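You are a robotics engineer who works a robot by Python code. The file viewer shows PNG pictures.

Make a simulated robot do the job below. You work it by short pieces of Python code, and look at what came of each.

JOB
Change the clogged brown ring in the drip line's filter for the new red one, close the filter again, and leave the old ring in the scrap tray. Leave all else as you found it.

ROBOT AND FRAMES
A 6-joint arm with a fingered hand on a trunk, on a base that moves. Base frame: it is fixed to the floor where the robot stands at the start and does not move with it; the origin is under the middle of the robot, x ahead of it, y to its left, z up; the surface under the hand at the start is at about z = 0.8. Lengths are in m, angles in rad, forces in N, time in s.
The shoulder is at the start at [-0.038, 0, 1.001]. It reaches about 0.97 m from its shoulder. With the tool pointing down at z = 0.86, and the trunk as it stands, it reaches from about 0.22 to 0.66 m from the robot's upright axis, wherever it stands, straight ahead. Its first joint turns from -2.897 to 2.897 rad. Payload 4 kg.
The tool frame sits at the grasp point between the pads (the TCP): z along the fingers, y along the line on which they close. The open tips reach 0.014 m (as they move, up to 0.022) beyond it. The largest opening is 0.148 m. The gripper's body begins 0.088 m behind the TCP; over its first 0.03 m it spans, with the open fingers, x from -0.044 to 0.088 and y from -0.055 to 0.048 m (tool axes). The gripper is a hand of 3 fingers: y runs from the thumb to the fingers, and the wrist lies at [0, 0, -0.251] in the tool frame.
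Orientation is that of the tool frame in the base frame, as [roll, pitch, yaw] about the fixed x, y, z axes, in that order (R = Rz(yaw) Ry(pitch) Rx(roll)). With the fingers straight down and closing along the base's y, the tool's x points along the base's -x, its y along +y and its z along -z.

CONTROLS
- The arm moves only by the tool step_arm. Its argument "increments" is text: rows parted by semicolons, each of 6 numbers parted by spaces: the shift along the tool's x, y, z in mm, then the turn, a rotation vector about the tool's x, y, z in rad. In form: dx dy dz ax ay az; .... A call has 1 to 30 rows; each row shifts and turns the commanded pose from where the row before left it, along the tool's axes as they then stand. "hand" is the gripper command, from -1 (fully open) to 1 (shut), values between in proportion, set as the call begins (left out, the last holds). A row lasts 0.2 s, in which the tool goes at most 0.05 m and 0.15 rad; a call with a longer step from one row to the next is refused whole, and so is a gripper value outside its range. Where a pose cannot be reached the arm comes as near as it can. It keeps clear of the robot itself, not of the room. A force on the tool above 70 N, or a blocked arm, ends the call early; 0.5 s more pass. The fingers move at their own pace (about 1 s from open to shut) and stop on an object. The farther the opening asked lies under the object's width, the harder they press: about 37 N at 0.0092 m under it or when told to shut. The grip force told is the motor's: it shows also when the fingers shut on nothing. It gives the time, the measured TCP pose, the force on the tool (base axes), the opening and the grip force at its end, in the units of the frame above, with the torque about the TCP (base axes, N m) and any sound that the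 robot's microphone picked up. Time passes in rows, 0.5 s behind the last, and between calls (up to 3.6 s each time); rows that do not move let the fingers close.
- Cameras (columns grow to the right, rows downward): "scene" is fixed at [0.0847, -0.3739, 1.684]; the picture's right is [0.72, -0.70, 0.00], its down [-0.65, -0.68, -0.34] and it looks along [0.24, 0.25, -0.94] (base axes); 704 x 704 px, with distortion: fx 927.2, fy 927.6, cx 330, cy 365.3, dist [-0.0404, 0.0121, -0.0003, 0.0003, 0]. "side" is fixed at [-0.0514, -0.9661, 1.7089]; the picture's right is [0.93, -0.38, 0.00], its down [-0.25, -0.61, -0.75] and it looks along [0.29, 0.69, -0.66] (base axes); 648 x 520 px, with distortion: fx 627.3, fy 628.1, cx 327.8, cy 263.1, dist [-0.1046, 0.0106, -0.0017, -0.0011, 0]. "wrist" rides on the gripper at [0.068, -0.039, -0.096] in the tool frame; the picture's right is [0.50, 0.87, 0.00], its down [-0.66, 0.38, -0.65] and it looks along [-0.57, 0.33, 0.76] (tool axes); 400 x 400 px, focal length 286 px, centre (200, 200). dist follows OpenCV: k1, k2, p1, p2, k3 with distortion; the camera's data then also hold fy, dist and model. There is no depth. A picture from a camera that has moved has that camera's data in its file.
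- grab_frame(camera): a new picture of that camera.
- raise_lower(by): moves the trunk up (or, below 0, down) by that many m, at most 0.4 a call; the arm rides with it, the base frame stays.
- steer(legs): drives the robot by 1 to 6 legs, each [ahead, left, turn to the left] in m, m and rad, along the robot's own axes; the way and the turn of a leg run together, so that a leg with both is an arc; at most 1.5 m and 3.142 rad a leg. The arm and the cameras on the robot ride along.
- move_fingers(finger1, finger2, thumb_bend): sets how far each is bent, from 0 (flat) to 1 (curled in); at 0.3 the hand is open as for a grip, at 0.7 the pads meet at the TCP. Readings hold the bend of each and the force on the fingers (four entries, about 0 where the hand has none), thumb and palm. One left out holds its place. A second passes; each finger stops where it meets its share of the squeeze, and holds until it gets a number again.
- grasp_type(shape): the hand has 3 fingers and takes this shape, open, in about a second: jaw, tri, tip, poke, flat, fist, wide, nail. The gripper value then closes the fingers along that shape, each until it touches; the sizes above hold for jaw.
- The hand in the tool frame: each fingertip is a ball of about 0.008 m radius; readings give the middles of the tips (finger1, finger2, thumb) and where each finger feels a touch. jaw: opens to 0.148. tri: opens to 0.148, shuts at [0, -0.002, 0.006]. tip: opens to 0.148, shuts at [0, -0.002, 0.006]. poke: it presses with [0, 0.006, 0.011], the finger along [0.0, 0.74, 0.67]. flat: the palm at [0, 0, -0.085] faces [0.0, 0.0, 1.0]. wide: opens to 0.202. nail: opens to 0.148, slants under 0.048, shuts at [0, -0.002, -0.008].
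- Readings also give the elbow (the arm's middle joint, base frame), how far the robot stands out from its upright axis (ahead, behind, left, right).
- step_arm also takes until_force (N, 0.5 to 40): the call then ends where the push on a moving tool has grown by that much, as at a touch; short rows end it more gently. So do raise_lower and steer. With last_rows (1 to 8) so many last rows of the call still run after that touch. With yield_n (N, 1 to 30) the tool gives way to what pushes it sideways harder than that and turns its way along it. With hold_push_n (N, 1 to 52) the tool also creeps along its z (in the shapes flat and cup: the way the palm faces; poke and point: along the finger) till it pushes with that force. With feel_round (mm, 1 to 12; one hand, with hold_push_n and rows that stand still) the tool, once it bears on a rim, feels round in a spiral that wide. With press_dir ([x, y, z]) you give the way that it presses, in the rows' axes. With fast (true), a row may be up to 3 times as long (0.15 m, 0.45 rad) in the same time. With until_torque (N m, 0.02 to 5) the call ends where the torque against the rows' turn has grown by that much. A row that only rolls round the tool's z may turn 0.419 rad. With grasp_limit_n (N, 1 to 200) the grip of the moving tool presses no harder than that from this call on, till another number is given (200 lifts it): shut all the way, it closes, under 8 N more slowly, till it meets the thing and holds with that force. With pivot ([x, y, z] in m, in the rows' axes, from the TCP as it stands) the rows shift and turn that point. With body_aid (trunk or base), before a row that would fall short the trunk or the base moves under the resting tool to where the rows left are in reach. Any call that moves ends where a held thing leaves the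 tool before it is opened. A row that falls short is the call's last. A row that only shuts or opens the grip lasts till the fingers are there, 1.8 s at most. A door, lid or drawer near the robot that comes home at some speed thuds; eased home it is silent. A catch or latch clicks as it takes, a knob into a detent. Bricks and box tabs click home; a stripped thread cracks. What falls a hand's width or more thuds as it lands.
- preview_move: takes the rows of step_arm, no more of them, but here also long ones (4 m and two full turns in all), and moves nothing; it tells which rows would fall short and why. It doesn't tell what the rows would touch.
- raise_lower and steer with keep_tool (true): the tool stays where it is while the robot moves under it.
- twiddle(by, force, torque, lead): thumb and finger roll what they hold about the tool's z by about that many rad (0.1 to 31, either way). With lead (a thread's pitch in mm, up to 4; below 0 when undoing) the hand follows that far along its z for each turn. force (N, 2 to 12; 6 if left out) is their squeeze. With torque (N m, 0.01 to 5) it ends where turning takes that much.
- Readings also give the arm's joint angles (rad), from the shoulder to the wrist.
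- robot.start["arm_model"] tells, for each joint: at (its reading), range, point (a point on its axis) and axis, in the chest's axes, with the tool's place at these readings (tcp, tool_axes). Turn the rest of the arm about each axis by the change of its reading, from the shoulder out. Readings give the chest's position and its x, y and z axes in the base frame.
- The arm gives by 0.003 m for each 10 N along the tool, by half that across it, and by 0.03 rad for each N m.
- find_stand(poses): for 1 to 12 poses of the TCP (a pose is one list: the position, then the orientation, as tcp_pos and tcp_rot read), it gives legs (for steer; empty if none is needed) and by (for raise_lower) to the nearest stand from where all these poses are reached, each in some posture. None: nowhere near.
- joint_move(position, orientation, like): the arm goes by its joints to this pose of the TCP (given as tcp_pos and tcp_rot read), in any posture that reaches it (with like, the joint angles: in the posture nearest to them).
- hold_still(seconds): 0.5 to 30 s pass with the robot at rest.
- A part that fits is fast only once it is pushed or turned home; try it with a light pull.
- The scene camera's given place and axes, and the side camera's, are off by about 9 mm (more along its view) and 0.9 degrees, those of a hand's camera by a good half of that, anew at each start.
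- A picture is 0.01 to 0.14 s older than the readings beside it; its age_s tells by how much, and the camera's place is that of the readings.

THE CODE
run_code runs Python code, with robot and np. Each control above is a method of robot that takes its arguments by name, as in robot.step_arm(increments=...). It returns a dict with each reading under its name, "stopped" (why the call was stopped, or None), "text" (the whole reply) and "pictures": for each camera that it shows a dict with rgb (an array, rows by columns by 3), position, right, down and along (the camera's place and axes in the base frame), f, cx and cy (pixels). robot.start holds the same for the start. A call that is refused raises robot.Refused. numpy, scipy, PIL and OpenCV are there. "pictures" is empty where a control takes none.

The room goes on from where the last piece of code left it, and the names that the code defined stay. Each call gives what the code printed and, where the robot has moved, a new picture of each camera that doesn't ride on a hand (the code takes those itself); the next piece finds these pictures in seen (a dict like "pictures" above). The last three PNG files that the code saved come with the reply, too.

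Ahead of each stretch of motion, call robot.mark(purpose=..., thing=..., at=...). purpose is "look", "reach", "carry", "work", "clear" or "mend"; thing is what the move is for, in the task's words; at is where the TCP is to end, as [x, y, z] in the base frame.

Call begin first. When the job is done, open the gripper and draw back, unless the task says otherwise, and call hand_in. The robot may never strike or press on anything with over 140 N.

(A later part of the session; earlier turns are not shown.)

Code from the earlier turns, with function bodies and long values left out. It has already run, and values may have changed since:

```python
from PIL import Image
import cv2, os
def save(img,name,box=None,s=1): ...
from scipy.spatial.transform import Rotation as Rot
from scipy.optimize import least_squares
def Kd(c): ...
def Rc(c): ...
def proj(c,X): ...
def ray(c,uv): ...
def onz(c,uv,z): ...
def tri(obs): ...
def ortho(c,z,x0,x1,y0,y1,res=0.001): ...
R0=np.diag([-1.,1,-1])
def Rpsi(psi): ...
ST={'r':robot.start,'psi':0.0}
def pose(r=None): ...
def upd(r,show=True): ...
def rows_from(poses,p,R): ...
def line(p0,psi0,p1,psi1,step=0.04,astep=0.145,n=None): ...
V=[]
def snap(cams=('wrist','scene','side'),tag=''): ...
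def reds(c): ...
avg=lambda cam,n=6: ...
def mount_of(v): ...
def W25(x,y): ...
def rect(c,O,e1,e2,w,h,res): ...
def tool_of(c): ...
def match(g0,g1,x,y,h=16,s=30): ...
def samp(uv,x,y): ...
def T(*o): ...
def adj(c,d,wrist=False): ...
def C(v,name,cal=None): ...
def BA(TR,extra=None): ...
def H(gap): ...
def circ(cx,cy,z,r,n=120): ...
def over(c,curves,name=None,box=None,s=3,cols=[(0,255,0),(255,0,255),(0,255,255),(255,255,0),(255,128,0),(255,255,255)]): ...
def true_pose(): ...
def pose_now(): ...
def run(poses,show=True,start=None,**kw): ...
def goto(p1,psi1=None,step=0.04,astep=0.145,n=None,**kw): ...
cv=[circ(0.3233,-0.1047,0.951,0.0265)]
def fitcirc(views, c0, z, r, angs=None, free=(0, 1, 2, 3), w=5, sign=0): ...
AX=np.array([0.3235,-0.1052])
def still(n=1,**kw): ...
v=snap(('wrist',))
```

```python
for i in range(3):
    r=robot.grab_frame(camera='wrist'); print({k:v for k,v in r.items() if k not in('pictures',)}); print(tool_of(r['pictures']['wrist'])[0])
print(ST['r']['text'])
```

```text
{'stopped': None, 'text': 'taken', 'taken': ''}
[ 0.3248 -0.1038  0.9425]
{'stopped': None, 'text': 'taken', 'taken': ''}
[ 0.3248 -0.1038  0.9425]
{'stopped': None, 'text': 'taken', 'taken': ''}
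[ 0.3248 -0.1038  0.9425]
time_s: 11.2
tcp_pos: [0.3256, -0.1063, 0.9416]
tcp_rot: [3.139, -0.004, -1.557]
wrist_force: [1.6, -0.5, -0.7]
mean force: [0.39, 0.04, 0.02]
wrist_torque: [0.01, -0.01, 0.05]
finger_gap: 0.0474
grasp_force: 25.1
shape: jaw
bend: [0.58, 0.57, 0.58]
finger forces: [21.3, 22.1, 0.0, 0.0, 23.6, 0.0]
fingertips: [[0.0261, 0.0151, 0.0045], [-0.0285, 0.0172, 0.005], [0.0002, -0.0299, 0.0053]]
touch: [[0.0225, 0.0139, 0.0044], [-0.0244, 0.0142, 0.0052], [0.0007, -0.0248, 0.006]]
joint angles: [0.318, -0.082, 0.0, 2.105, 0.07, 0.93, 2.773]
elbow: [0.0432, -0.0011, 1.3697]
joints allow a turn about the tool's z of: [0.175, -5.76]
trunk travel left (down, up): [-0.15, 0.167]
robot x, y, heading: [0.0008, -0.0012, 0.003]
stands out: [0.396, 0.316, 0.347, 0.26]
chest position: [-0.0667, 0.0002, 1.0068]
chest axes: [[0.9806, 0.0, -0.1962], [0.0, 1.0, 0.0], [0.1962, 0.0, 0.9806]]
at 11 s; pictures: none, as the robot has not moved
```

```python
def intool(v,X):
    p,R=tool_of(v['wrist']); return R.T@(np.array(X)-p)
x,e,n=fitcirc([C(V[5],'wrist')],AX,0.958,0.0276,free=(0,1,2)); print(x,e,n,intool(V[5],x[:3]))
x,e,n=fitcirc([C(V[4],'wrist')],AX,0.958,0.0276,free=(0,1,2)); print(x,e,n,intool(V[4],x[:3]))
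def step(rows,show=True,**kw):
    r=upd(robot.step_arm(increments='; '.join(' '.join('%.4f'%a for a in w) for w in rows),**kw),show)
    if show: p,R=true_pose(); print('    cam-pose',p,'z',R[:,2])
    return r
robot.mark(purpose='work',thing='filter bowl',at=[AX[0],AX[1],0.945])
PIV=[-0.0015,0.0009,0]
r=step([[0,0,0,0,0,-0.1]]*6,pivot=PIV,until_torque=1.5)
v=snap(('wrist',)); save(v['wrist'],'a.png',None,2)
```

```text
[ 0.3221 -0.1013  0.9584  0.0276] 0.16 37 [-0.0025  0.0028 -0.0159]
[ 0.3222 -0.1037  0.9581  0.0276] 0.15 37 [-0.0023  0.002  -0.0154]
t 13.3 p [ 0.3255 -0.1059  0.9418] psi -4.106 z-axis [-0.0002 -0.0026 -1.    ] F [-0.9, 0.3, -0.6] T [-0.01, 0.02, -0.06] gap 0.0476 grip 25.2 q7 2.178 stopped None
    finger forces: [21.5, 24.2, 0.0, 0.0, 23.3, 0.0]
    fingertips: [[0.0261, 0.0151, 0.0045], [-0.0276, 0.0161, 0.0049], [0.0002, -0.0299, 0.0053]]
    touch: [[0.0227, 0.014, 0.0048], [-0.0255, 0.0131, 0.0047], [0.0001, -0.0243, 0.0057]]
    joints allow a turn about the tool's z of: [0.698, -5.061]
    cam-pose [ 0.3255 -0.1049  0.9426] z [-0.0002 -0.0032 -1.    ]
view 6
at 13 s; pictures: scene, side, a.png
```

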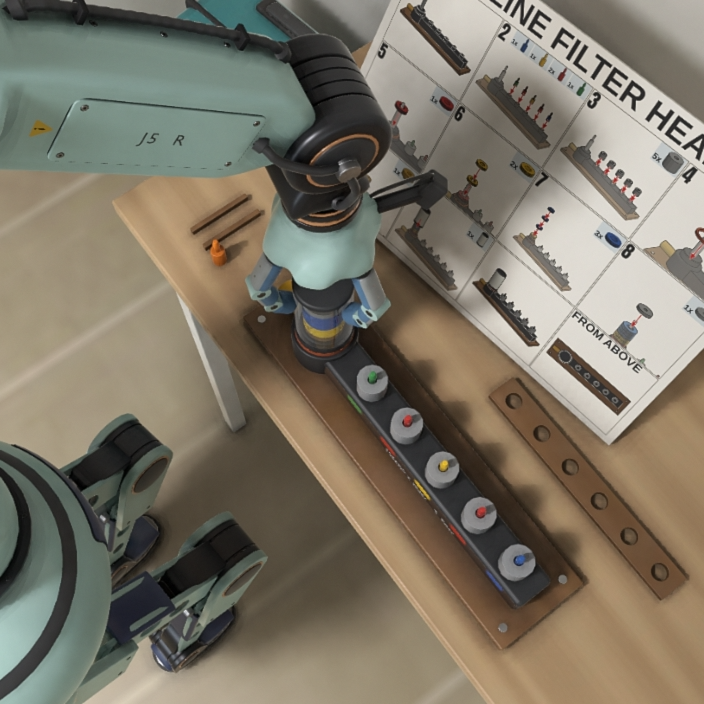

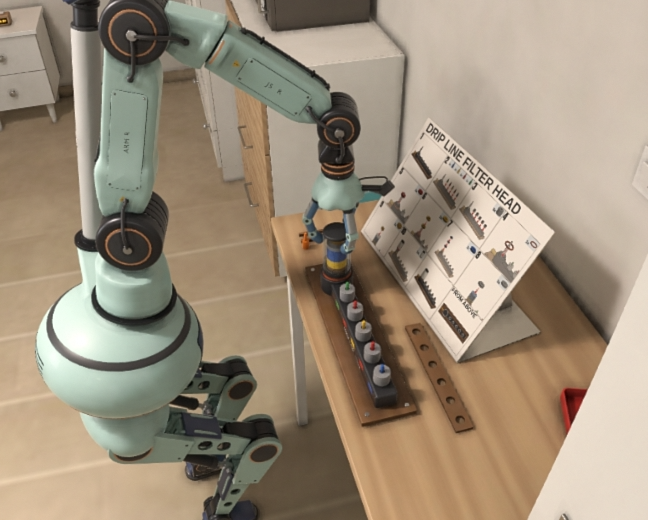

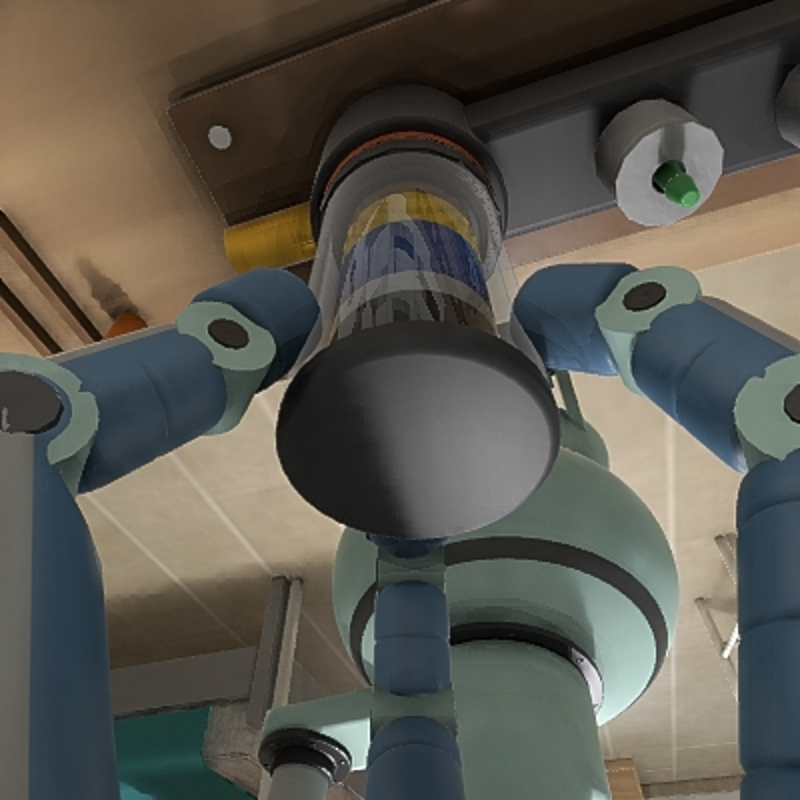

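```python
r=step([[0,0,0,0,0,-0.3]]*7+[[0]*6]*2,pivot=PIV,until_torque=1.5)
v=snap(('wrist',)); save(v['wrist'],'a.png',None,2)
x,e,n=fitcirc([C(v,'wrist')],AX,0.958,0.0276,free=(0,1,2)); print(x,e,n,intool(v,x[:3]))
```

```text
t 15.2 p [ 0.3225 -0.1042  0.9432] psi -2.000 z-axis [-0.0003 -0.0021 -1.    ] F [-3.9, -2.5, 0.0] T [0.0, 0.02, -0.05] gap 0.0473 grip 25.5 q7 0.079 stopped None
    mean force: [-4.09, -3.16, -0.17]
    finger forces: [22.2, 23.8, 0.0, 0.0, 26.0, 0.0]
    fingertips: [[0.0264, 0.0157, 0.0053], [-0.0294, 0.0161, 0.0056], [0.0002, -0.0299, 0.0053]]
    touch: [[0.0219, 0.0138, 0.0049], [-0.0248, 0.013, 0.0056], [0.0008, -0.026, 0.0065]]
    joints allow a turn about the tool's z of: [2.793, -2.967]
    cam-pose [ 0.3237 -0.1034  0.9429] z [-0.0015 -0.0028 -1.    ]
view 7
[ 0.3251 -0.111   0.9565  0.0276] 0.35 36 [-0.0063  0.0045 -0.0135]
at 15 s; pictures: scene, side, a.png
```

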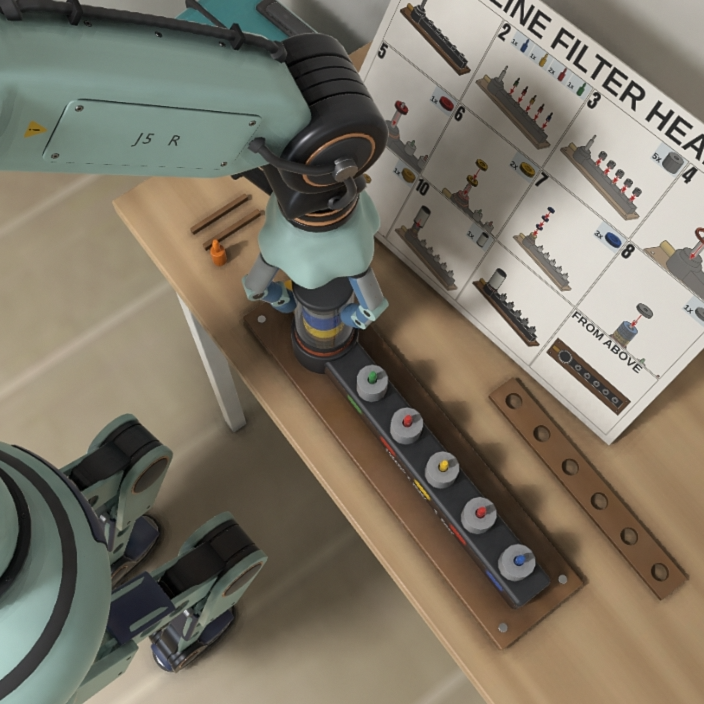

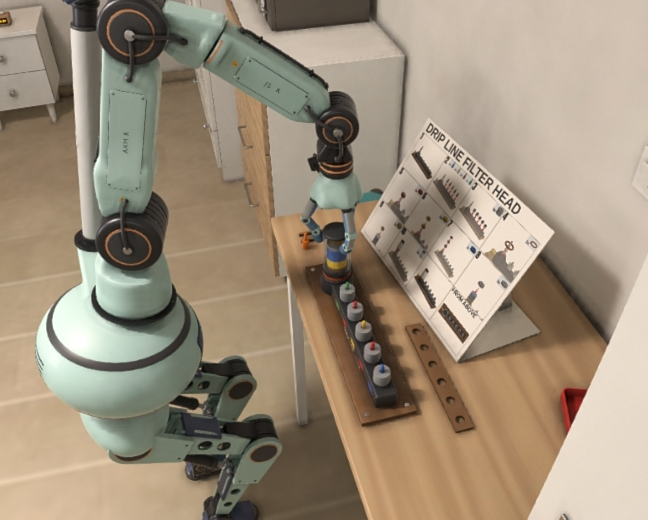

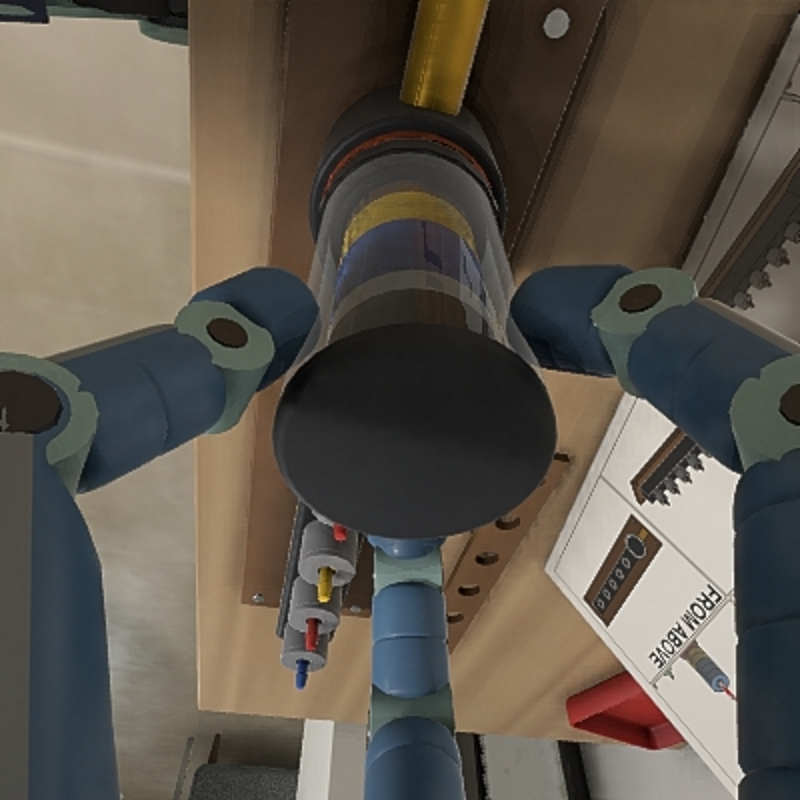

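```python
def tdir(d):
    p,R=true_pose(); return R.T@np.array(d,float)
d=tdir([-0.8,-0.6,0])
r=step([[d[0],d[1],-1.0,0,0,-0.1]]+[[0,0,-1.0,0,0,-0.1]]*3+[[0]*6]*2,pivot=PIV,until_force=8)
v=snap(('wrist',)); save(v['wrist'],'a.png',None,2)
```

```text
t 16.7 p [ 0.3226 -0.1048  0.9435] psi -1.681 z-axis [ 0.0017  0.0008 -1.    ] F [1.0, -4.1, 0.6] T [0.03, 0.01, 0.07] gap 0.0472 grip 25.0 q7 -0.251 stopped stopped in row 5: the force on the tool changed by as much as was asked; the commanded pose now lies on the row's line, as far along as the tool got
    finger forces: [24.3, 22.3, 0.0, 0.1, 23.6, 0.0]
    fingertips: [[0.0274, 0.015, 0.0048], [-0.0281, 0.0174, 0.0052], [0.0002, -0.0299, 0.0053]]
    touch: [[0.0227, 0.0136, 0.0054], [-0.0245, 0.0139, 0.0049], [-0.0005, -0.0251, 0.0056]]
    joints allow a turn about the tool's z of: [3.142, -2.618]
    stopped in row 5: the force on the tool changed by as much as was asked; the commanded pose now lies on the row's line, as far along as the tool got
    cam-pose [ 0.3216 -0.1044  0.9434] z [ 0.0021  0.0007 -1.    ]
view 8
at 17 s; pictures: scene, side, a.png
```

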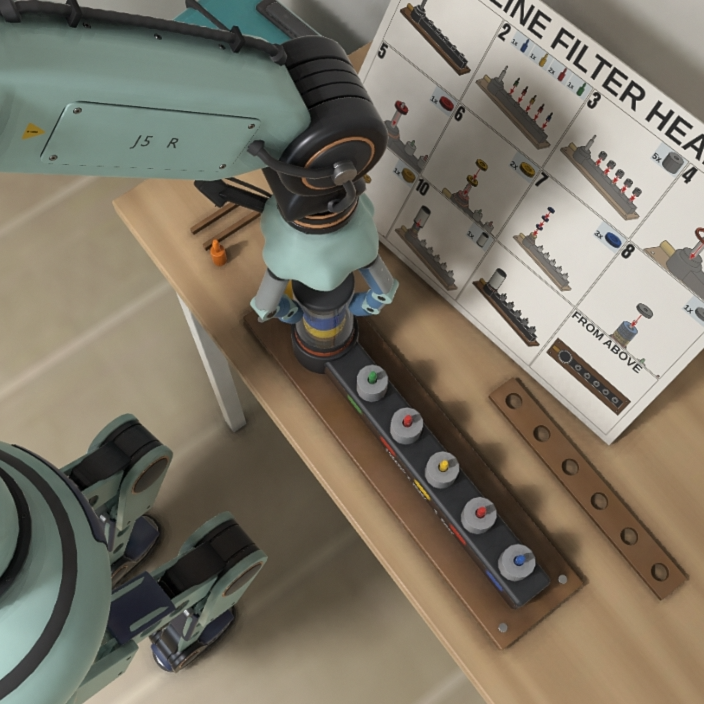

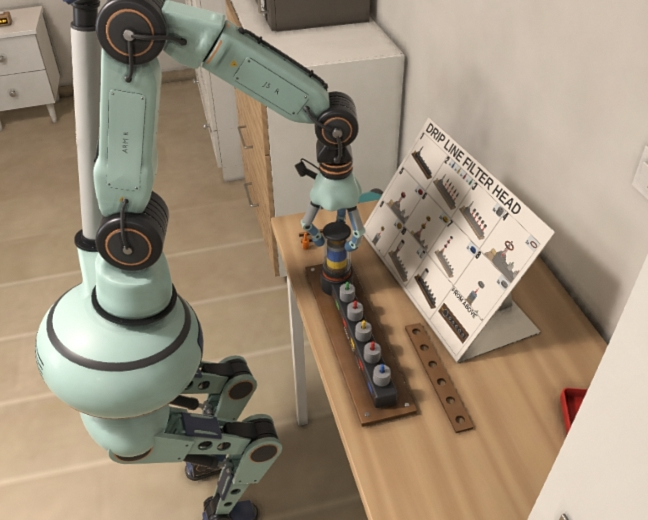

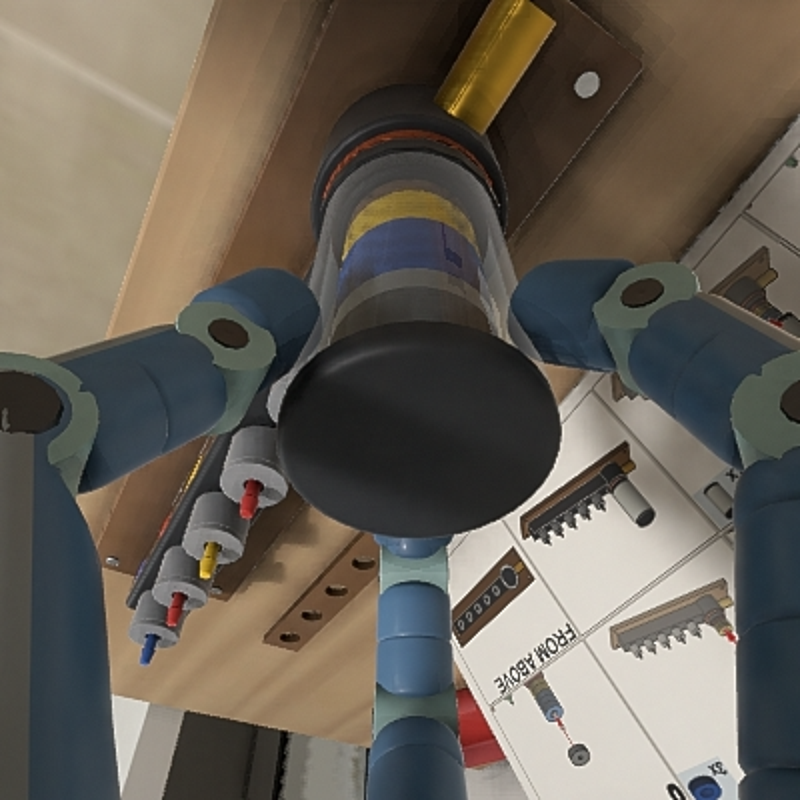

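```python
d=tdir([0.1,-0.4,0])
lead=3.0/(2*np.pi)
r=step([[d[0],d[1],-lead*0.32,0,0,-0.32]]+[[0,0,-lead*0.32,0,0,-0.32]]*7+[[0]*6]*2,pivot=PIV,until_torque=1.0)
v=snap(('wrist',)); save(v['wrist'],'a.png',None,2)
```

```text
t 18.8 p [ 0.3239 -0.1068  0.9448] psi 0.879 z-axis [ 0.0026 -0.0009 -1.    ] F [3.4, -0.3, -4.0] T [-0.01, 0.03, -0.05] gap 0.0471 grip 24.9 q7 -2.815 stopped None
    mean force: [2.44, 1.77, -3.22]
    finger forces: [21.4, 22.4, 0.0, 0.1, 26.0, 0.0]
    fingertips: [[0.0274, 0.015, 0.0048], [-0.0286, 0.0164, 0.0052], [0.0002, -0.0299, 0.0053]]
    touch: [[0.0218, 0.0131, 0.0048], [-0.0251, 0.0131, 0.0051], [0.0004, -0.0269, 0.0059]]
    joints allow a turn about the tool's z of: [5.76, -0.175]
    cam-pose [ 0.3232 -0.1059  0.9444] z [ 0.0006  0.0016 -1.    ]
view 9
at 19 s; pictures: scene, side, a.png
```

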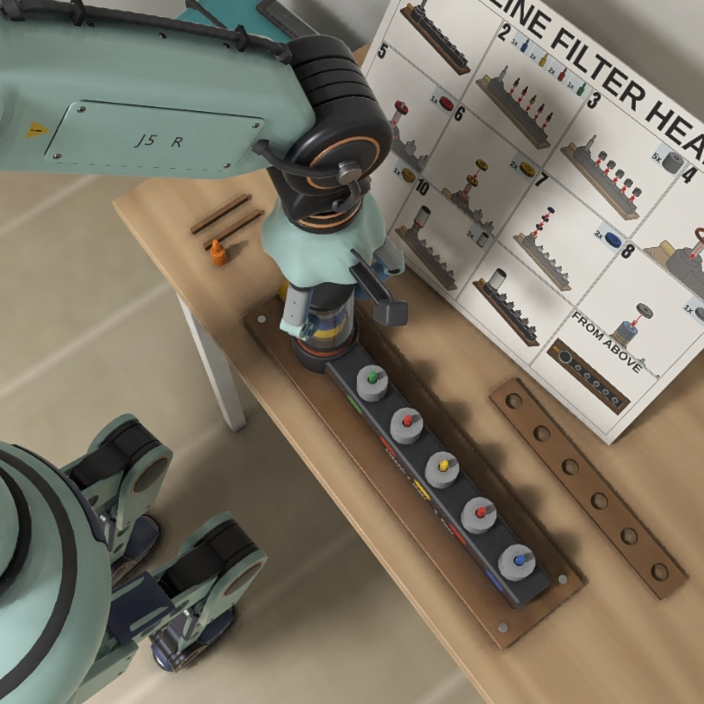

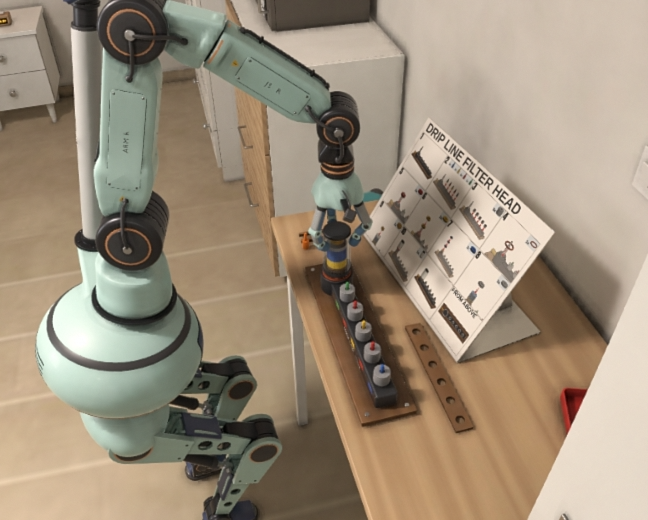

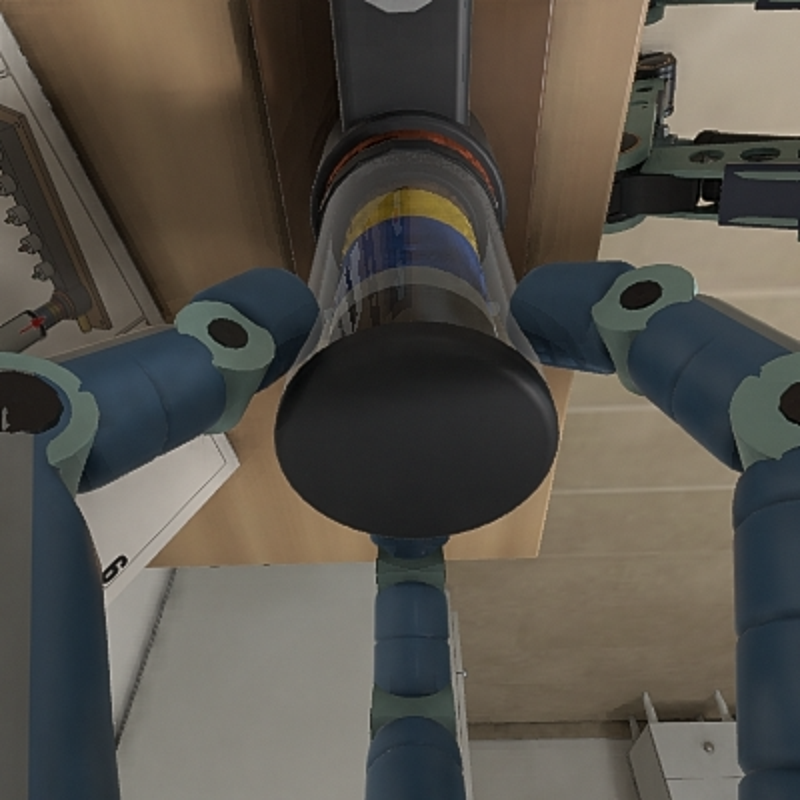

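```python
r=step([[0,0,-1.5,0,0,0]]*3,until_force=4)
```

```text
t 19.9 p [ 0.324  -0.1069  0.9447] psi 0.885 z-axis [ 0.0007 -0.0032 -1.    ] F [2.4, 2.5, -1.6] T [0.0, 0.01, -0.01] gap 0.0472 grip 25.1 q7 -2.82 stopped stopped in row 3: the force on the tool changed by as much as was asked; the commanded pose now lies on the row's line, as far along as the tool got
    finger forces: [21.6, 22.9, 0.0, 0.0, 24.8, 0.1]
    fingertips: [[0.0274, 0.015, 0.0048], [-0.0286, 0.0164, 0.0052], [0.0002, -0.0299, 0.0053]]
    touch: [[0.0232, 0.0129, 0.0048], [-0.0249, 0.0133, 0.0048], [-0.0002, -0.0255, 0.0064]]
    joints allow a turn about the tool's z of: [5.76, -0.175]
    stopped in row 3: the force on the tool changed by as much as was asked; the commanded pose now lies on the row's line, as far along as the tool got
    cam-pose [ 0.3227 -0.1062  0.9454] z [ 0.001  -0.0009 -1.    ]
at 20 s; pictures: scene, side
```

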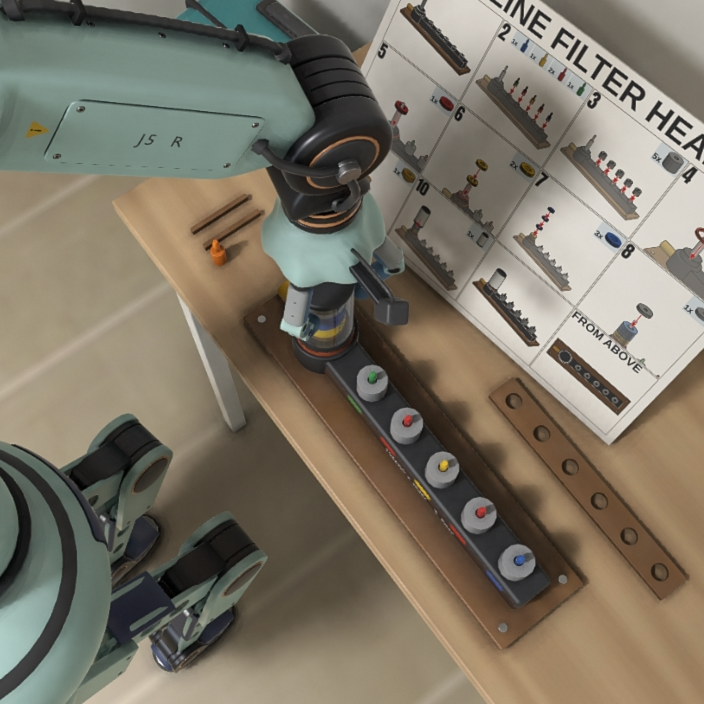

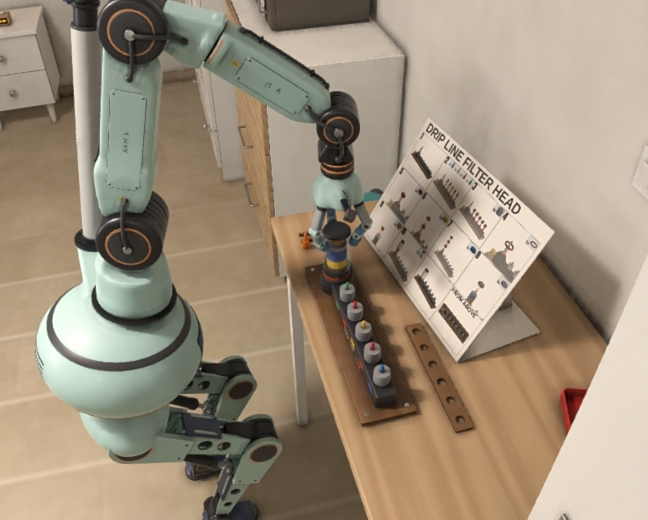

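```python
AX=np.array([0.3236,-0.1051])
def est_pose():
    p1,R1=pose(); p2,R2=true_pose()
    return (p1+p2)/2,Rot.from_matrix(np.array([R1,R2])).mean().as_matrix()
def roll_rows(ang,dz_mm=0,mx=0.41):
    n=int(np.ceil(abs(ang)/mx)); return [[0,0,-dz_mm/n,0,0,-ang/n]]*n   # ang>0: counter-clockwise seen from above
def corr_row(target,psi=None):
    p,R=est_pose(); d=R.T@(np.array(target)-p)*1000
    M=R@R0.T; a=np.arctan2(M[1,0],M[0,0]); w=Rot.from_matrix(R.T@Rpsi(a)).as_rotvec()
    return list(d)+list(w*0.6)
robot.mark(purpose='reach',thing='filter bowl',at=[AX[0],AX[1],0.945])
r=step([[0]*6,corr_row([AX[0],AX[1],0.9445])]+roll_rows(-5.55),hand=H(0.072))
robot.mark(purpose='work',thing='filter bowl',at=[AX[0],AX[1],0.948])
still(1,hand=1,grasp_limit_n=20)
def gripcentre(r=None):
    t=np.array((r or ST['r'])['fingertips'])[:,:2]; rr=np.linalg.norm(t,axis=1)
    e=np.array([[.866,.5],[-.866,.5],[0,-1]]); rr=(t*e).sum(1)
    return (2/3)*(rr[:,None]*e).sum(0),rr.mean()
print(gripcentre())
v=snap(('wrist',))
```

```text
t 24.8 p [ 0.3229 -0.1064  0.9428] psi -4.676 z-axis [-0.0035 -0.0021 -1.    ] F [-0.2, 0.3, 0.1] T [0.0, 0.03, 0.01] gap 0.0719 grip 0.0 q7 2.744 stopped None
    finger forces: [0.1, 0.0, 0.1, 0.0, 0.0, 0.0]
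    fingertips: [[0.0384, 0.0213, 0.0059], [-0.0393, 0.0219, 0.0062], [0.0006, -0.0438, 0.006]]
    joints allow a turn about the tool's z of: [0.175, -5.76]
    cam-pose [ 0.3217 -0.1056  0.9427] z [-0.0039 -0.0006 -1.    ]
t 26.3 p [ 0.3242 -0.1049  0.9422] psi -4.676 z-axis [-0.0055 -0.0022 -1.    ] F [0.5, -0.1, 0.7] T [-0.02, -0.03, -0.02] gap 0.0502 grip 20.2 q7 2.745 stopped None
    mean force: [0.2, -0.17, 0.08]
    finger forces: [12.7, 12.3, 0.1, 0.0, 13.5, 0.1]
    fingertips: [[0.0272, 0.0166, 0.0053], [-0.0281, 0.0158, 0.0048], [-0.0003, -0.0329, 0.0055]]
    touch: [[0.023, 0.0133, 0.005], [-0.0234, 0.0135, 0.0049], [-0.0006, -0.0278, 0.0045]]
    joints allow a turn about the tool's z of: [0.175, -5.76]
    true [ 0.3223 -0.105   0.9425] z [-0.005  -0.0015 -1.    ]
(array([-0.0002, -0.0006]), np.float64(0.03232993333333333))
view 10
at 26 s; pictures: scene, side
```

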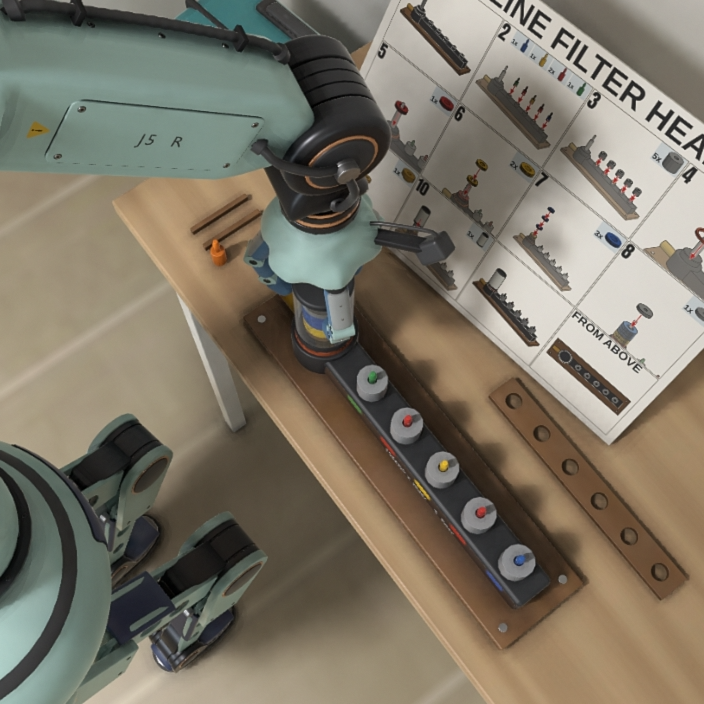

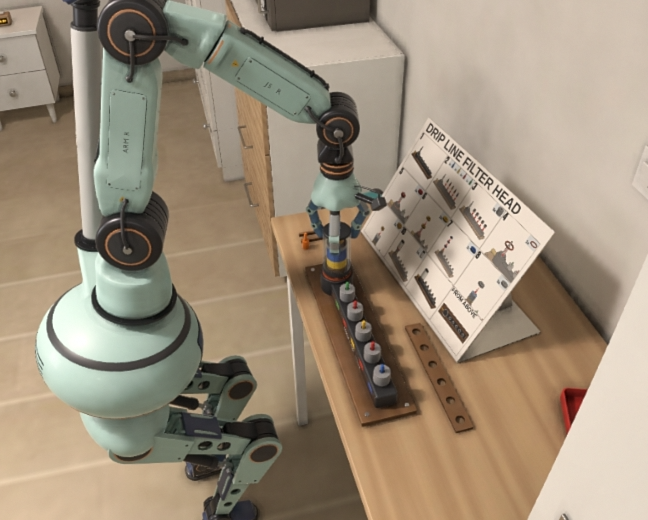

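```python
r=step(roll_rows(2.8,mx=0.35),hold_push_n=3,press_dir=[0,0,-1])
v=snap(('wrist',)); save(v['wrist'],'a.png',None,2)
```

```text
t 28.4 p [ 0.3238 -0.105   0.9429] psi -1.873 z-axis [ 0.0056  0.0025 -1.    ] F [2.8, 1.9, -2.5] T [-0.01, -0.01, -0.03] gap 0.0496 grip 20.4 q7 -0.063 stopped None
    finger forces: [18.4, 17.6, 0.0, 0.0, 18.2, 0.1]
    fingertips: [[0.0272, 0.0166, 0.0053], [-0.0273, 0.0163, 0.0049], [0.0003, -0.0319, 0.0051]]
    touch: [[0.0229, 0.0126, 0.0052], [-0.0223, 0.0137, 0.0042], [-0.0009, -0.0267, 0.005]]
    joints allow a turn about the tool's z of: [2.967, -2.967]
    cam-pose [ 0.3233 -0.1054  0.9443] z [ 0.0036  0.0014 -1.    ]
view 11
at 28 s; pictures: scene, side, a.png
```

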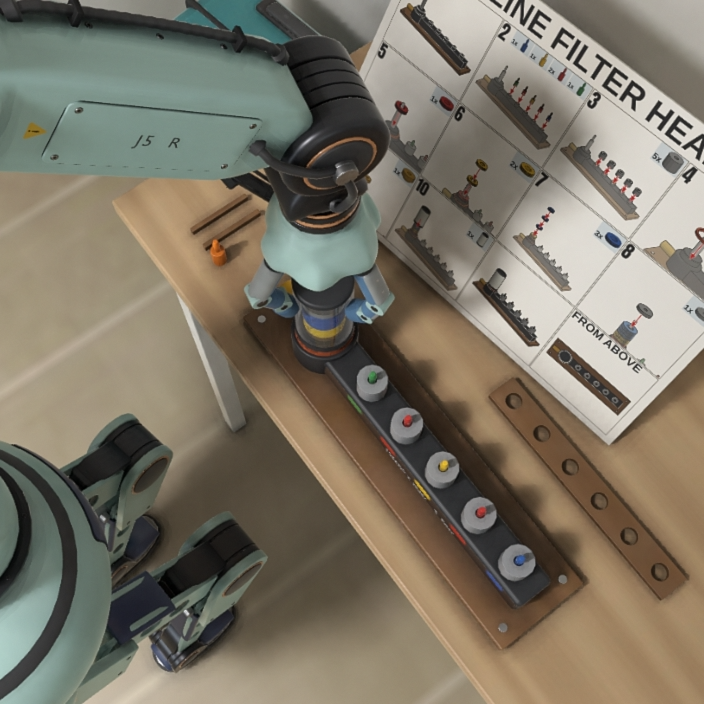

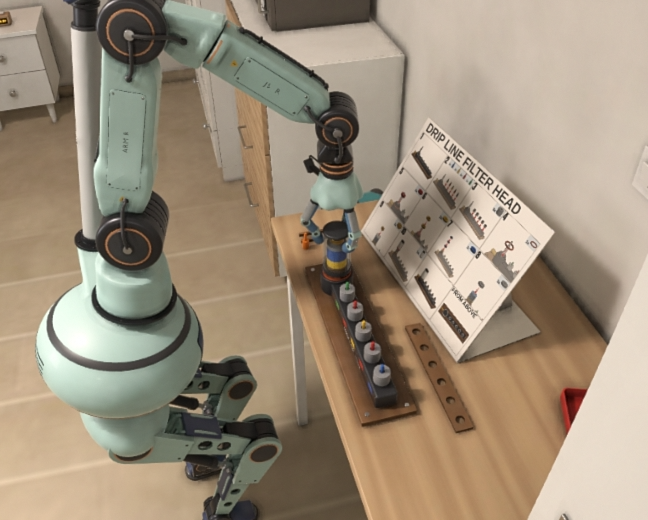

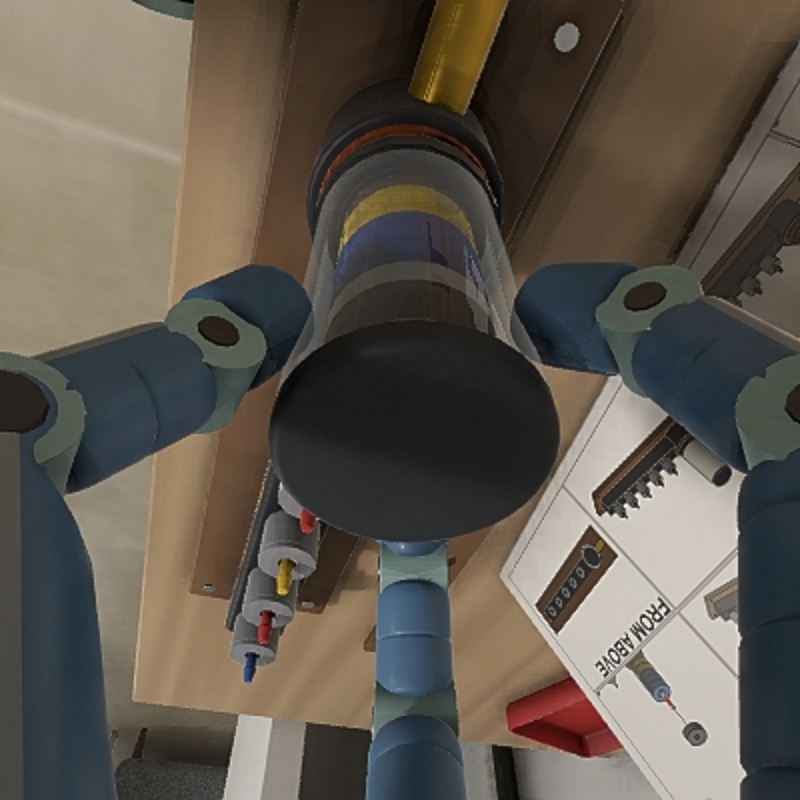

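```python
r=step(roll_rows(2.75,mx=0.35),hold_push_n=3,press_dir=[0,0,-1])
v=snap(('wrist',)); save(v['wrist'],'a.png',None,2)
```

```text
t 30.4 p [ 0.3218 -0.1062  0.9434] psi 0.877 z-axis [ 0.0024  0.0019 -1.    ] F [0.7, -0.2, -6.1] T [0.0, 0.01, -0.03] gap 0.0495 grip 20.1 q7 -2.813 stopped None
    finger forces: [17.1, 17.8, 0.0, 0.1, 19.1, 0.0]
    fingertips: [[0.0272, 0.0166, 0.0053], [-0.027, 0.0157, 0.0051], [0.0003, -0.0319, 0.0051]]
    touch: [[0.0233, 0.0133, 0.0054], [-0.023, 0.0135, 0.0044], [-0.0011, -0.0265, 0.0042]]
    joints allow a turn about the tool's z of: [5.76, -0.175]
    cam-pose [ 0.3213 -0.1054  0.9475] z [ 0.0016  0.0023 -1.    ]
view 12
at 30 s; pictures: scene, side, a.png
```

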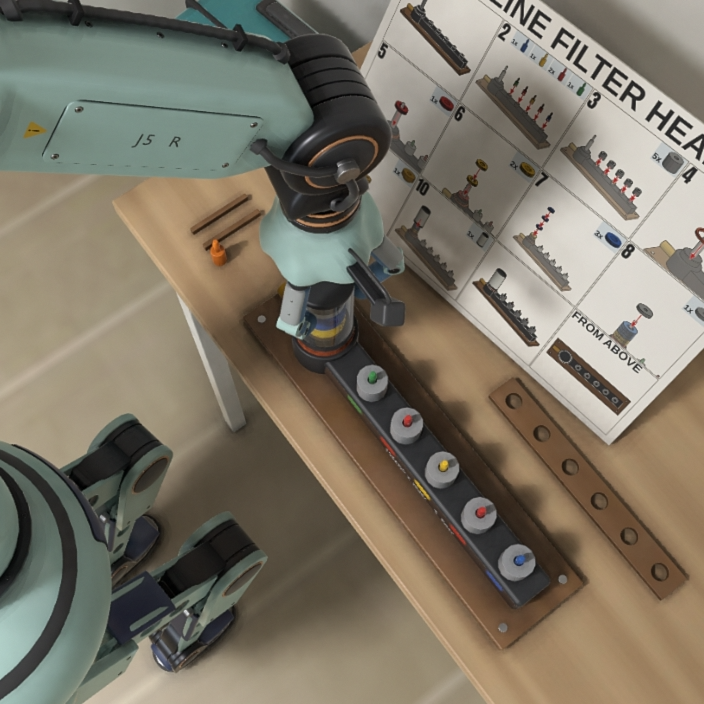

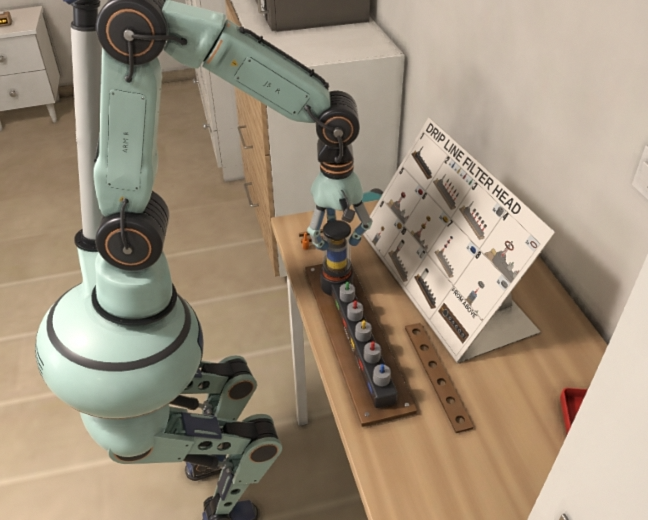

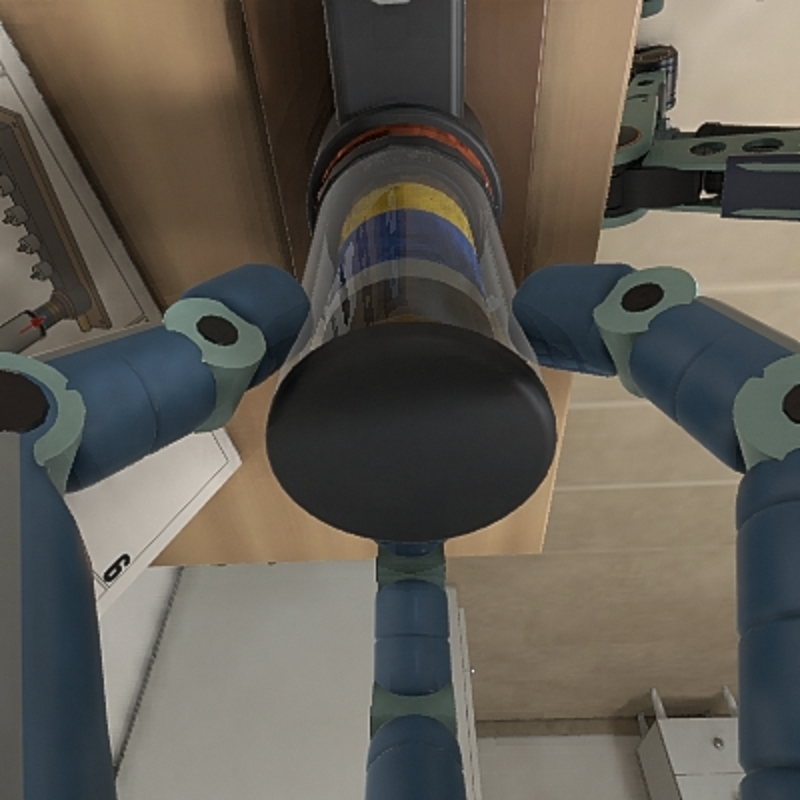

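```python
r=step([[0,0,-3,0,0,0]]*4,until_force=5)
v=snap(('wrist',)); save(v['wrist'],'a.png',None,2)
```

```text
t 31.4 p [ 0.3219 -0.1061  0.9434] psi 0.874 z-axis [ 0.0025  0.0005 -1.    ] F [-0.5, 0.0, -3.4] T [-0.02, 0.03, -0.03] gap 0.0495 grip 19.7 q7 -2.808 stopped stopped in row 3: the force on the tool changed by as much as was asked; the commanded pose now lies on the row's line, as far along as the tool got
    finger forces: [17.1, 16.7, 0.0, 0.1, 18.1, 0.0]
    fingertips: [[0.0272, 0.0166, 0.0053], [-0.027, 0.0157, 0.0051], [0.0003, -0.0319, 0.0051]]
    touch: [[0.0232, 0.0137, 0.0053], [-0.0229, 0.0134, 0.005], [-0.0015, -0.0278, 0.0053]]
    joints allow a turn about the tool's z of: [5.76, -0.175]
    stopped in row 3: the force on the tool changed by as much as was asked; the commanded pose now lies on the row's line, as far along as the tool got
    cam-pose [ 0.3237 -0.1046  0.9463] z [ 0.0045  0.0018 -1.    ]
view 13
at 31 s; pictures: scene, side, a.png
```

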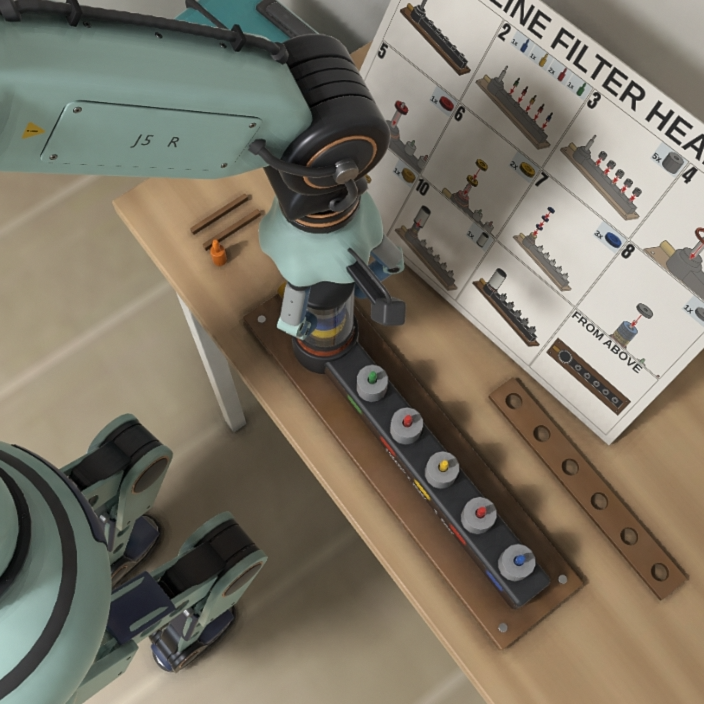

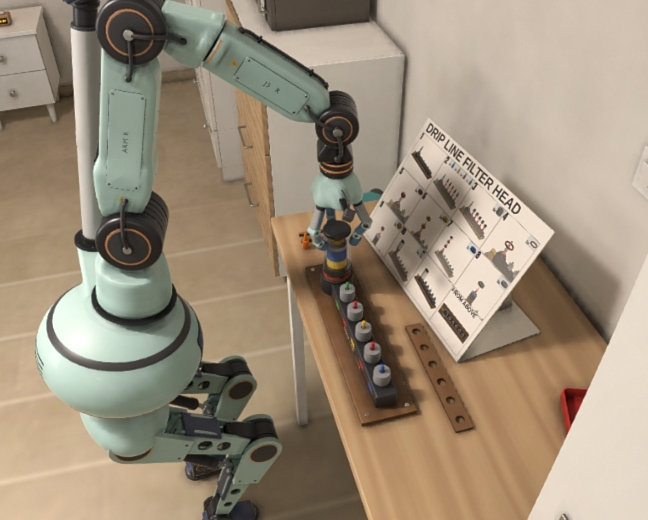

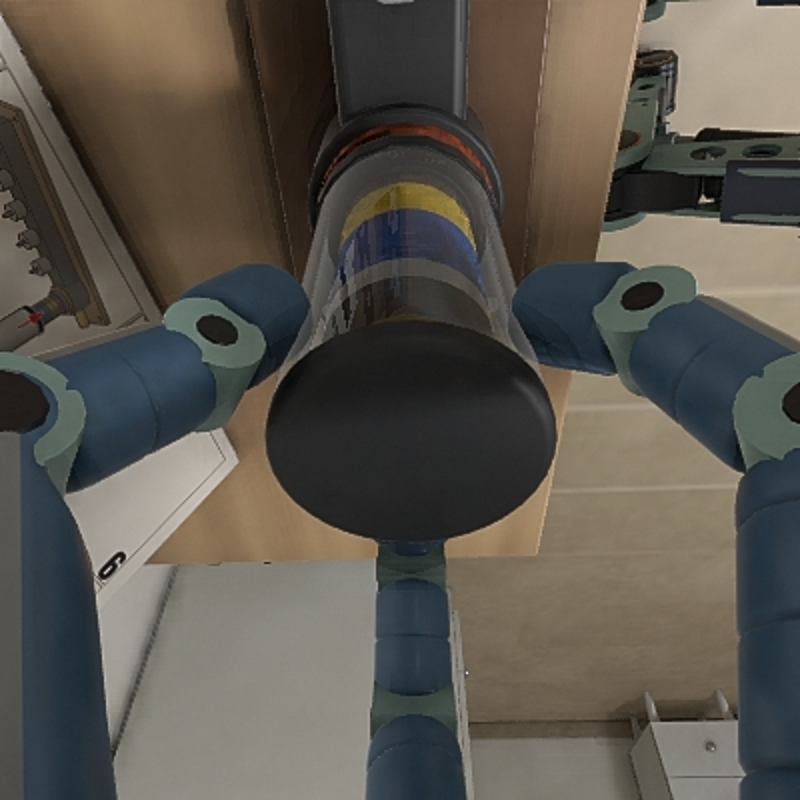

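```python
robot.mark(purpose='reach',thing='filter bowl',at=[AX[0],AX[1],0.947])
r=step([[0]*6,corr_row([AX[0],AX[1],0.948])]+roll_rows(-5.55),hand=H(0.072))
robot.mark(purpose='work',thing='filter bowl',at=[AX[0],AX[1],0.952])
still(1,hand=1,grasp_limit_n=20); print(gripcentre())
v=snap(('wrist',))
r=step(roll_rows(2.8,mx=0.35),hold_push_n=3,press_dir=[0,0,-1])
v=snap(('wrist',)); save(v['wrist'],'a.png',None,2)
```

```text
t 35.9 p [ 0.3221 -0.1056  0.95  ] psi -4.679 z-axis [-0.0017  0.0019 -1.    ] F [-0.1, -0.4, 0.5] T [0.0, 0.01, 0.01] gap 0.0717 grip 0.1 q7 2.744 stopped None
    finger forces: [0.1, 0.0, 0.1, 0.0, 0.0, 0.0]
    fingertips: [[0.0374, 0.022, 0.0056], [-0.0379, 0.0221, 0.0058], [0.0005, -0.0444, 0.0062]]
    joints allow a turn about the tool's z of: [0.175, -5.76]
    cam-pose [ 0.3225 -0.1053  0.9509] z [-0.0018  0.0034 -1.    ]
t 37.5 p [ 0.3234 -0.1069  0.9485] psi -4.674 z-axis [-0.0027  0.0019 -1.    ] F [3.0, -1.6, -0.2] T [-0.03, -0.02, 0.03] gap 0.0498 grip 19.8 q7 2.738 stopped None
    mean force: [0.55, 0.14, 0.23]
    finger forces: [16.8, 16.9, 0.1, 0.0, 18.9, 0.0]
    fingertips: [[0.0282, 0.0162, 0.0055], [-0.0278, 0.0164, 0.0046], [-0.0001, -0.0316, 0.0047]]
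    touch: [[0.023, 0.0142, 0.0049], [-0.0239, 0.0128, 0.0048], [0.0006, -0.0266, 0.0044]]
    joints allow a turn about the tool's z of: [0.175, -5.76]
    true [ 0.3236 -0.1052  0.9491] z [-0.002   0.0012 -1.    ]
(array([0.0001, 0.0005]), np.float64(0.032132))
view 14
t 39.6 p [ 0.3237 -0.1056  0.9512] psi -1.875 z-axis [-0.0012 -0.0017 -1.    ] F [0.6, 0.2, -3.4] T [-0.01, -0.01, -0.04] gap 0.0495 grip 20.4 q7 -0.056 stopped None
    finger forces: [16.4, 18.6, 0.0, 0.0, 18.0, 0.0]
    fingertips: [[0.0272, 0.0159, 0.0048], [-0.0278, 0.0164, 0.0046], [-0.0001, -0.0316, 0.0047]]
    touch: [[0.0225, 0.0142, 0.0045], [-0.0239, 0.0134, 0.0053], [0.0009, -0.0278, 0.0052]]
    joints allow a turn about the tool's z of: [2.967, -2.967]
    cam-pose [ 0.3241 -0.1053  0.9497] z [ 0.0002 -0.0024 -1.    ]
view 15
at 40 s; pictures: scene, side, a.png
```

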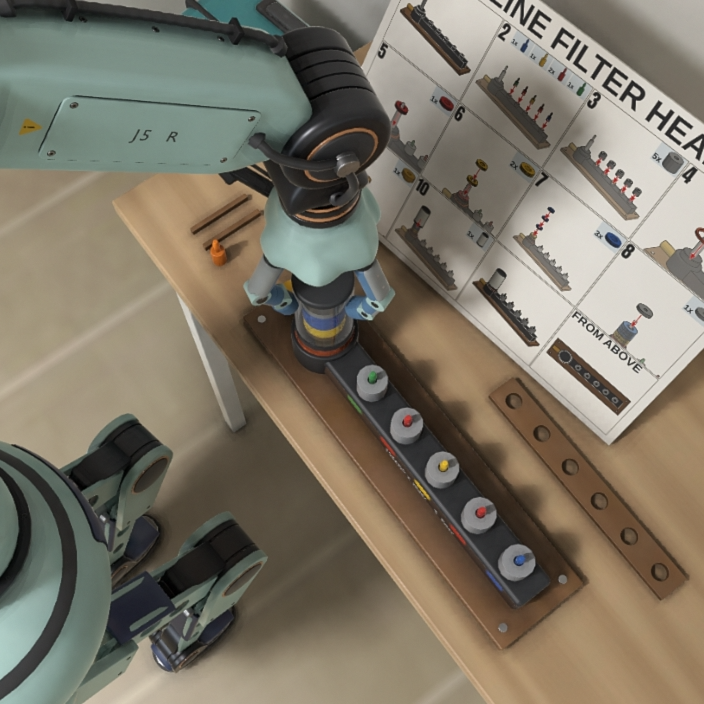

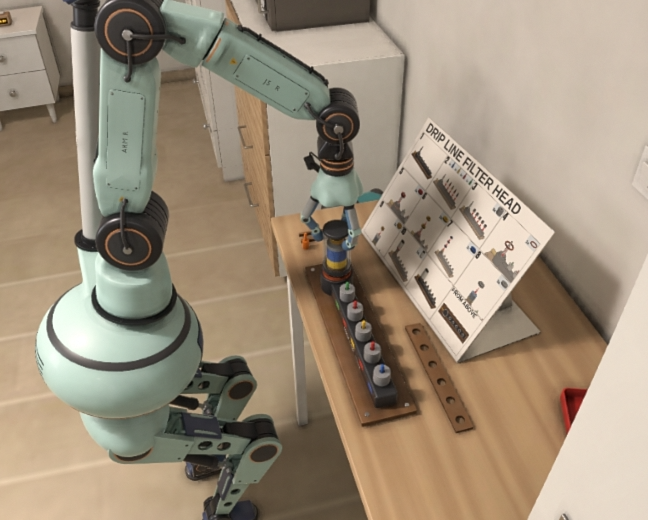

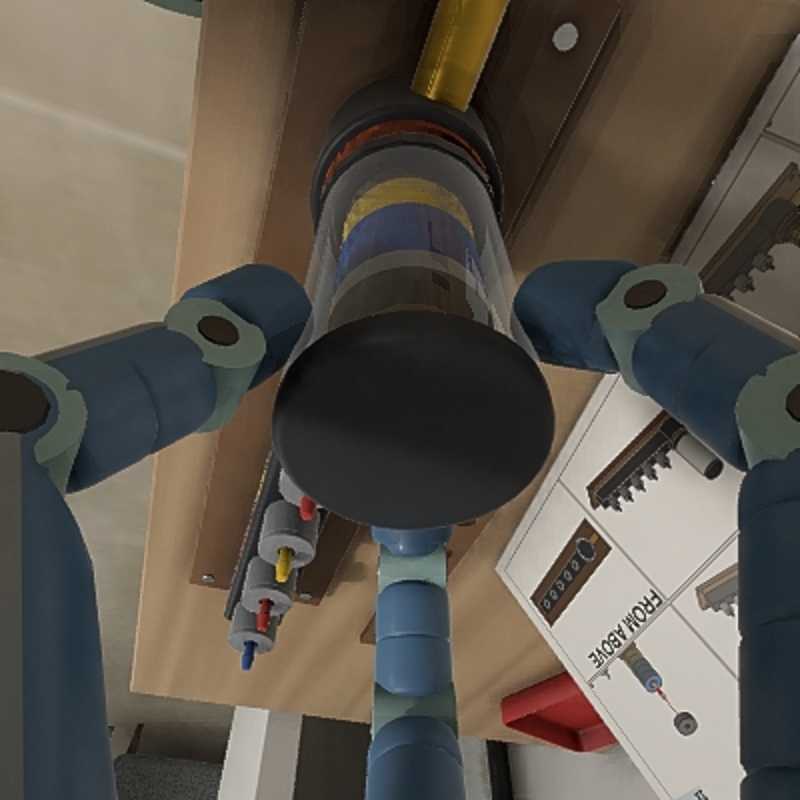

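```python
r=step(roll_rows(2.75,mx=0.35),hold_push_n=3,press_dir=[0,0,-1])
v=snap(('wrist',)); save(v['wrist'],'a.png',None,2)
```

```text
t 41.7 p [ 0.3234 -0.1049  0.9513] psi 0.884 z-axis [-0.0024 -0.0019 -1.    ] F [-0.2, -0.1, -2.9] T [-0.01, -0.03, -0.03] gap 0.049 grip 19.4 q7 -2.813 stopped None
    finger forces: [16.4, 18.2, 0.0, 0.0, 18.8, 0.1]
    fingertips: [[0.0272, 0.0159, 0.0048], [-0.0278, 0.0164, 0.0046], [0.0007, -0.0321, 0.006]]
    touch: [[0.0231, 0.0141, 0.0057], [-0.0245, 0.0125, 0.0053], [0.0004, -0.027, 0.0055]]
    joints allow a turn about the tool's z of: [5.76, -0.175]
    cam-pose [ 0.3234 -0.1054  0.9527] z [-0.0019 -0.0013 -1.    ]
view 16
at 42 s; pictures: scene, side, a.png
```

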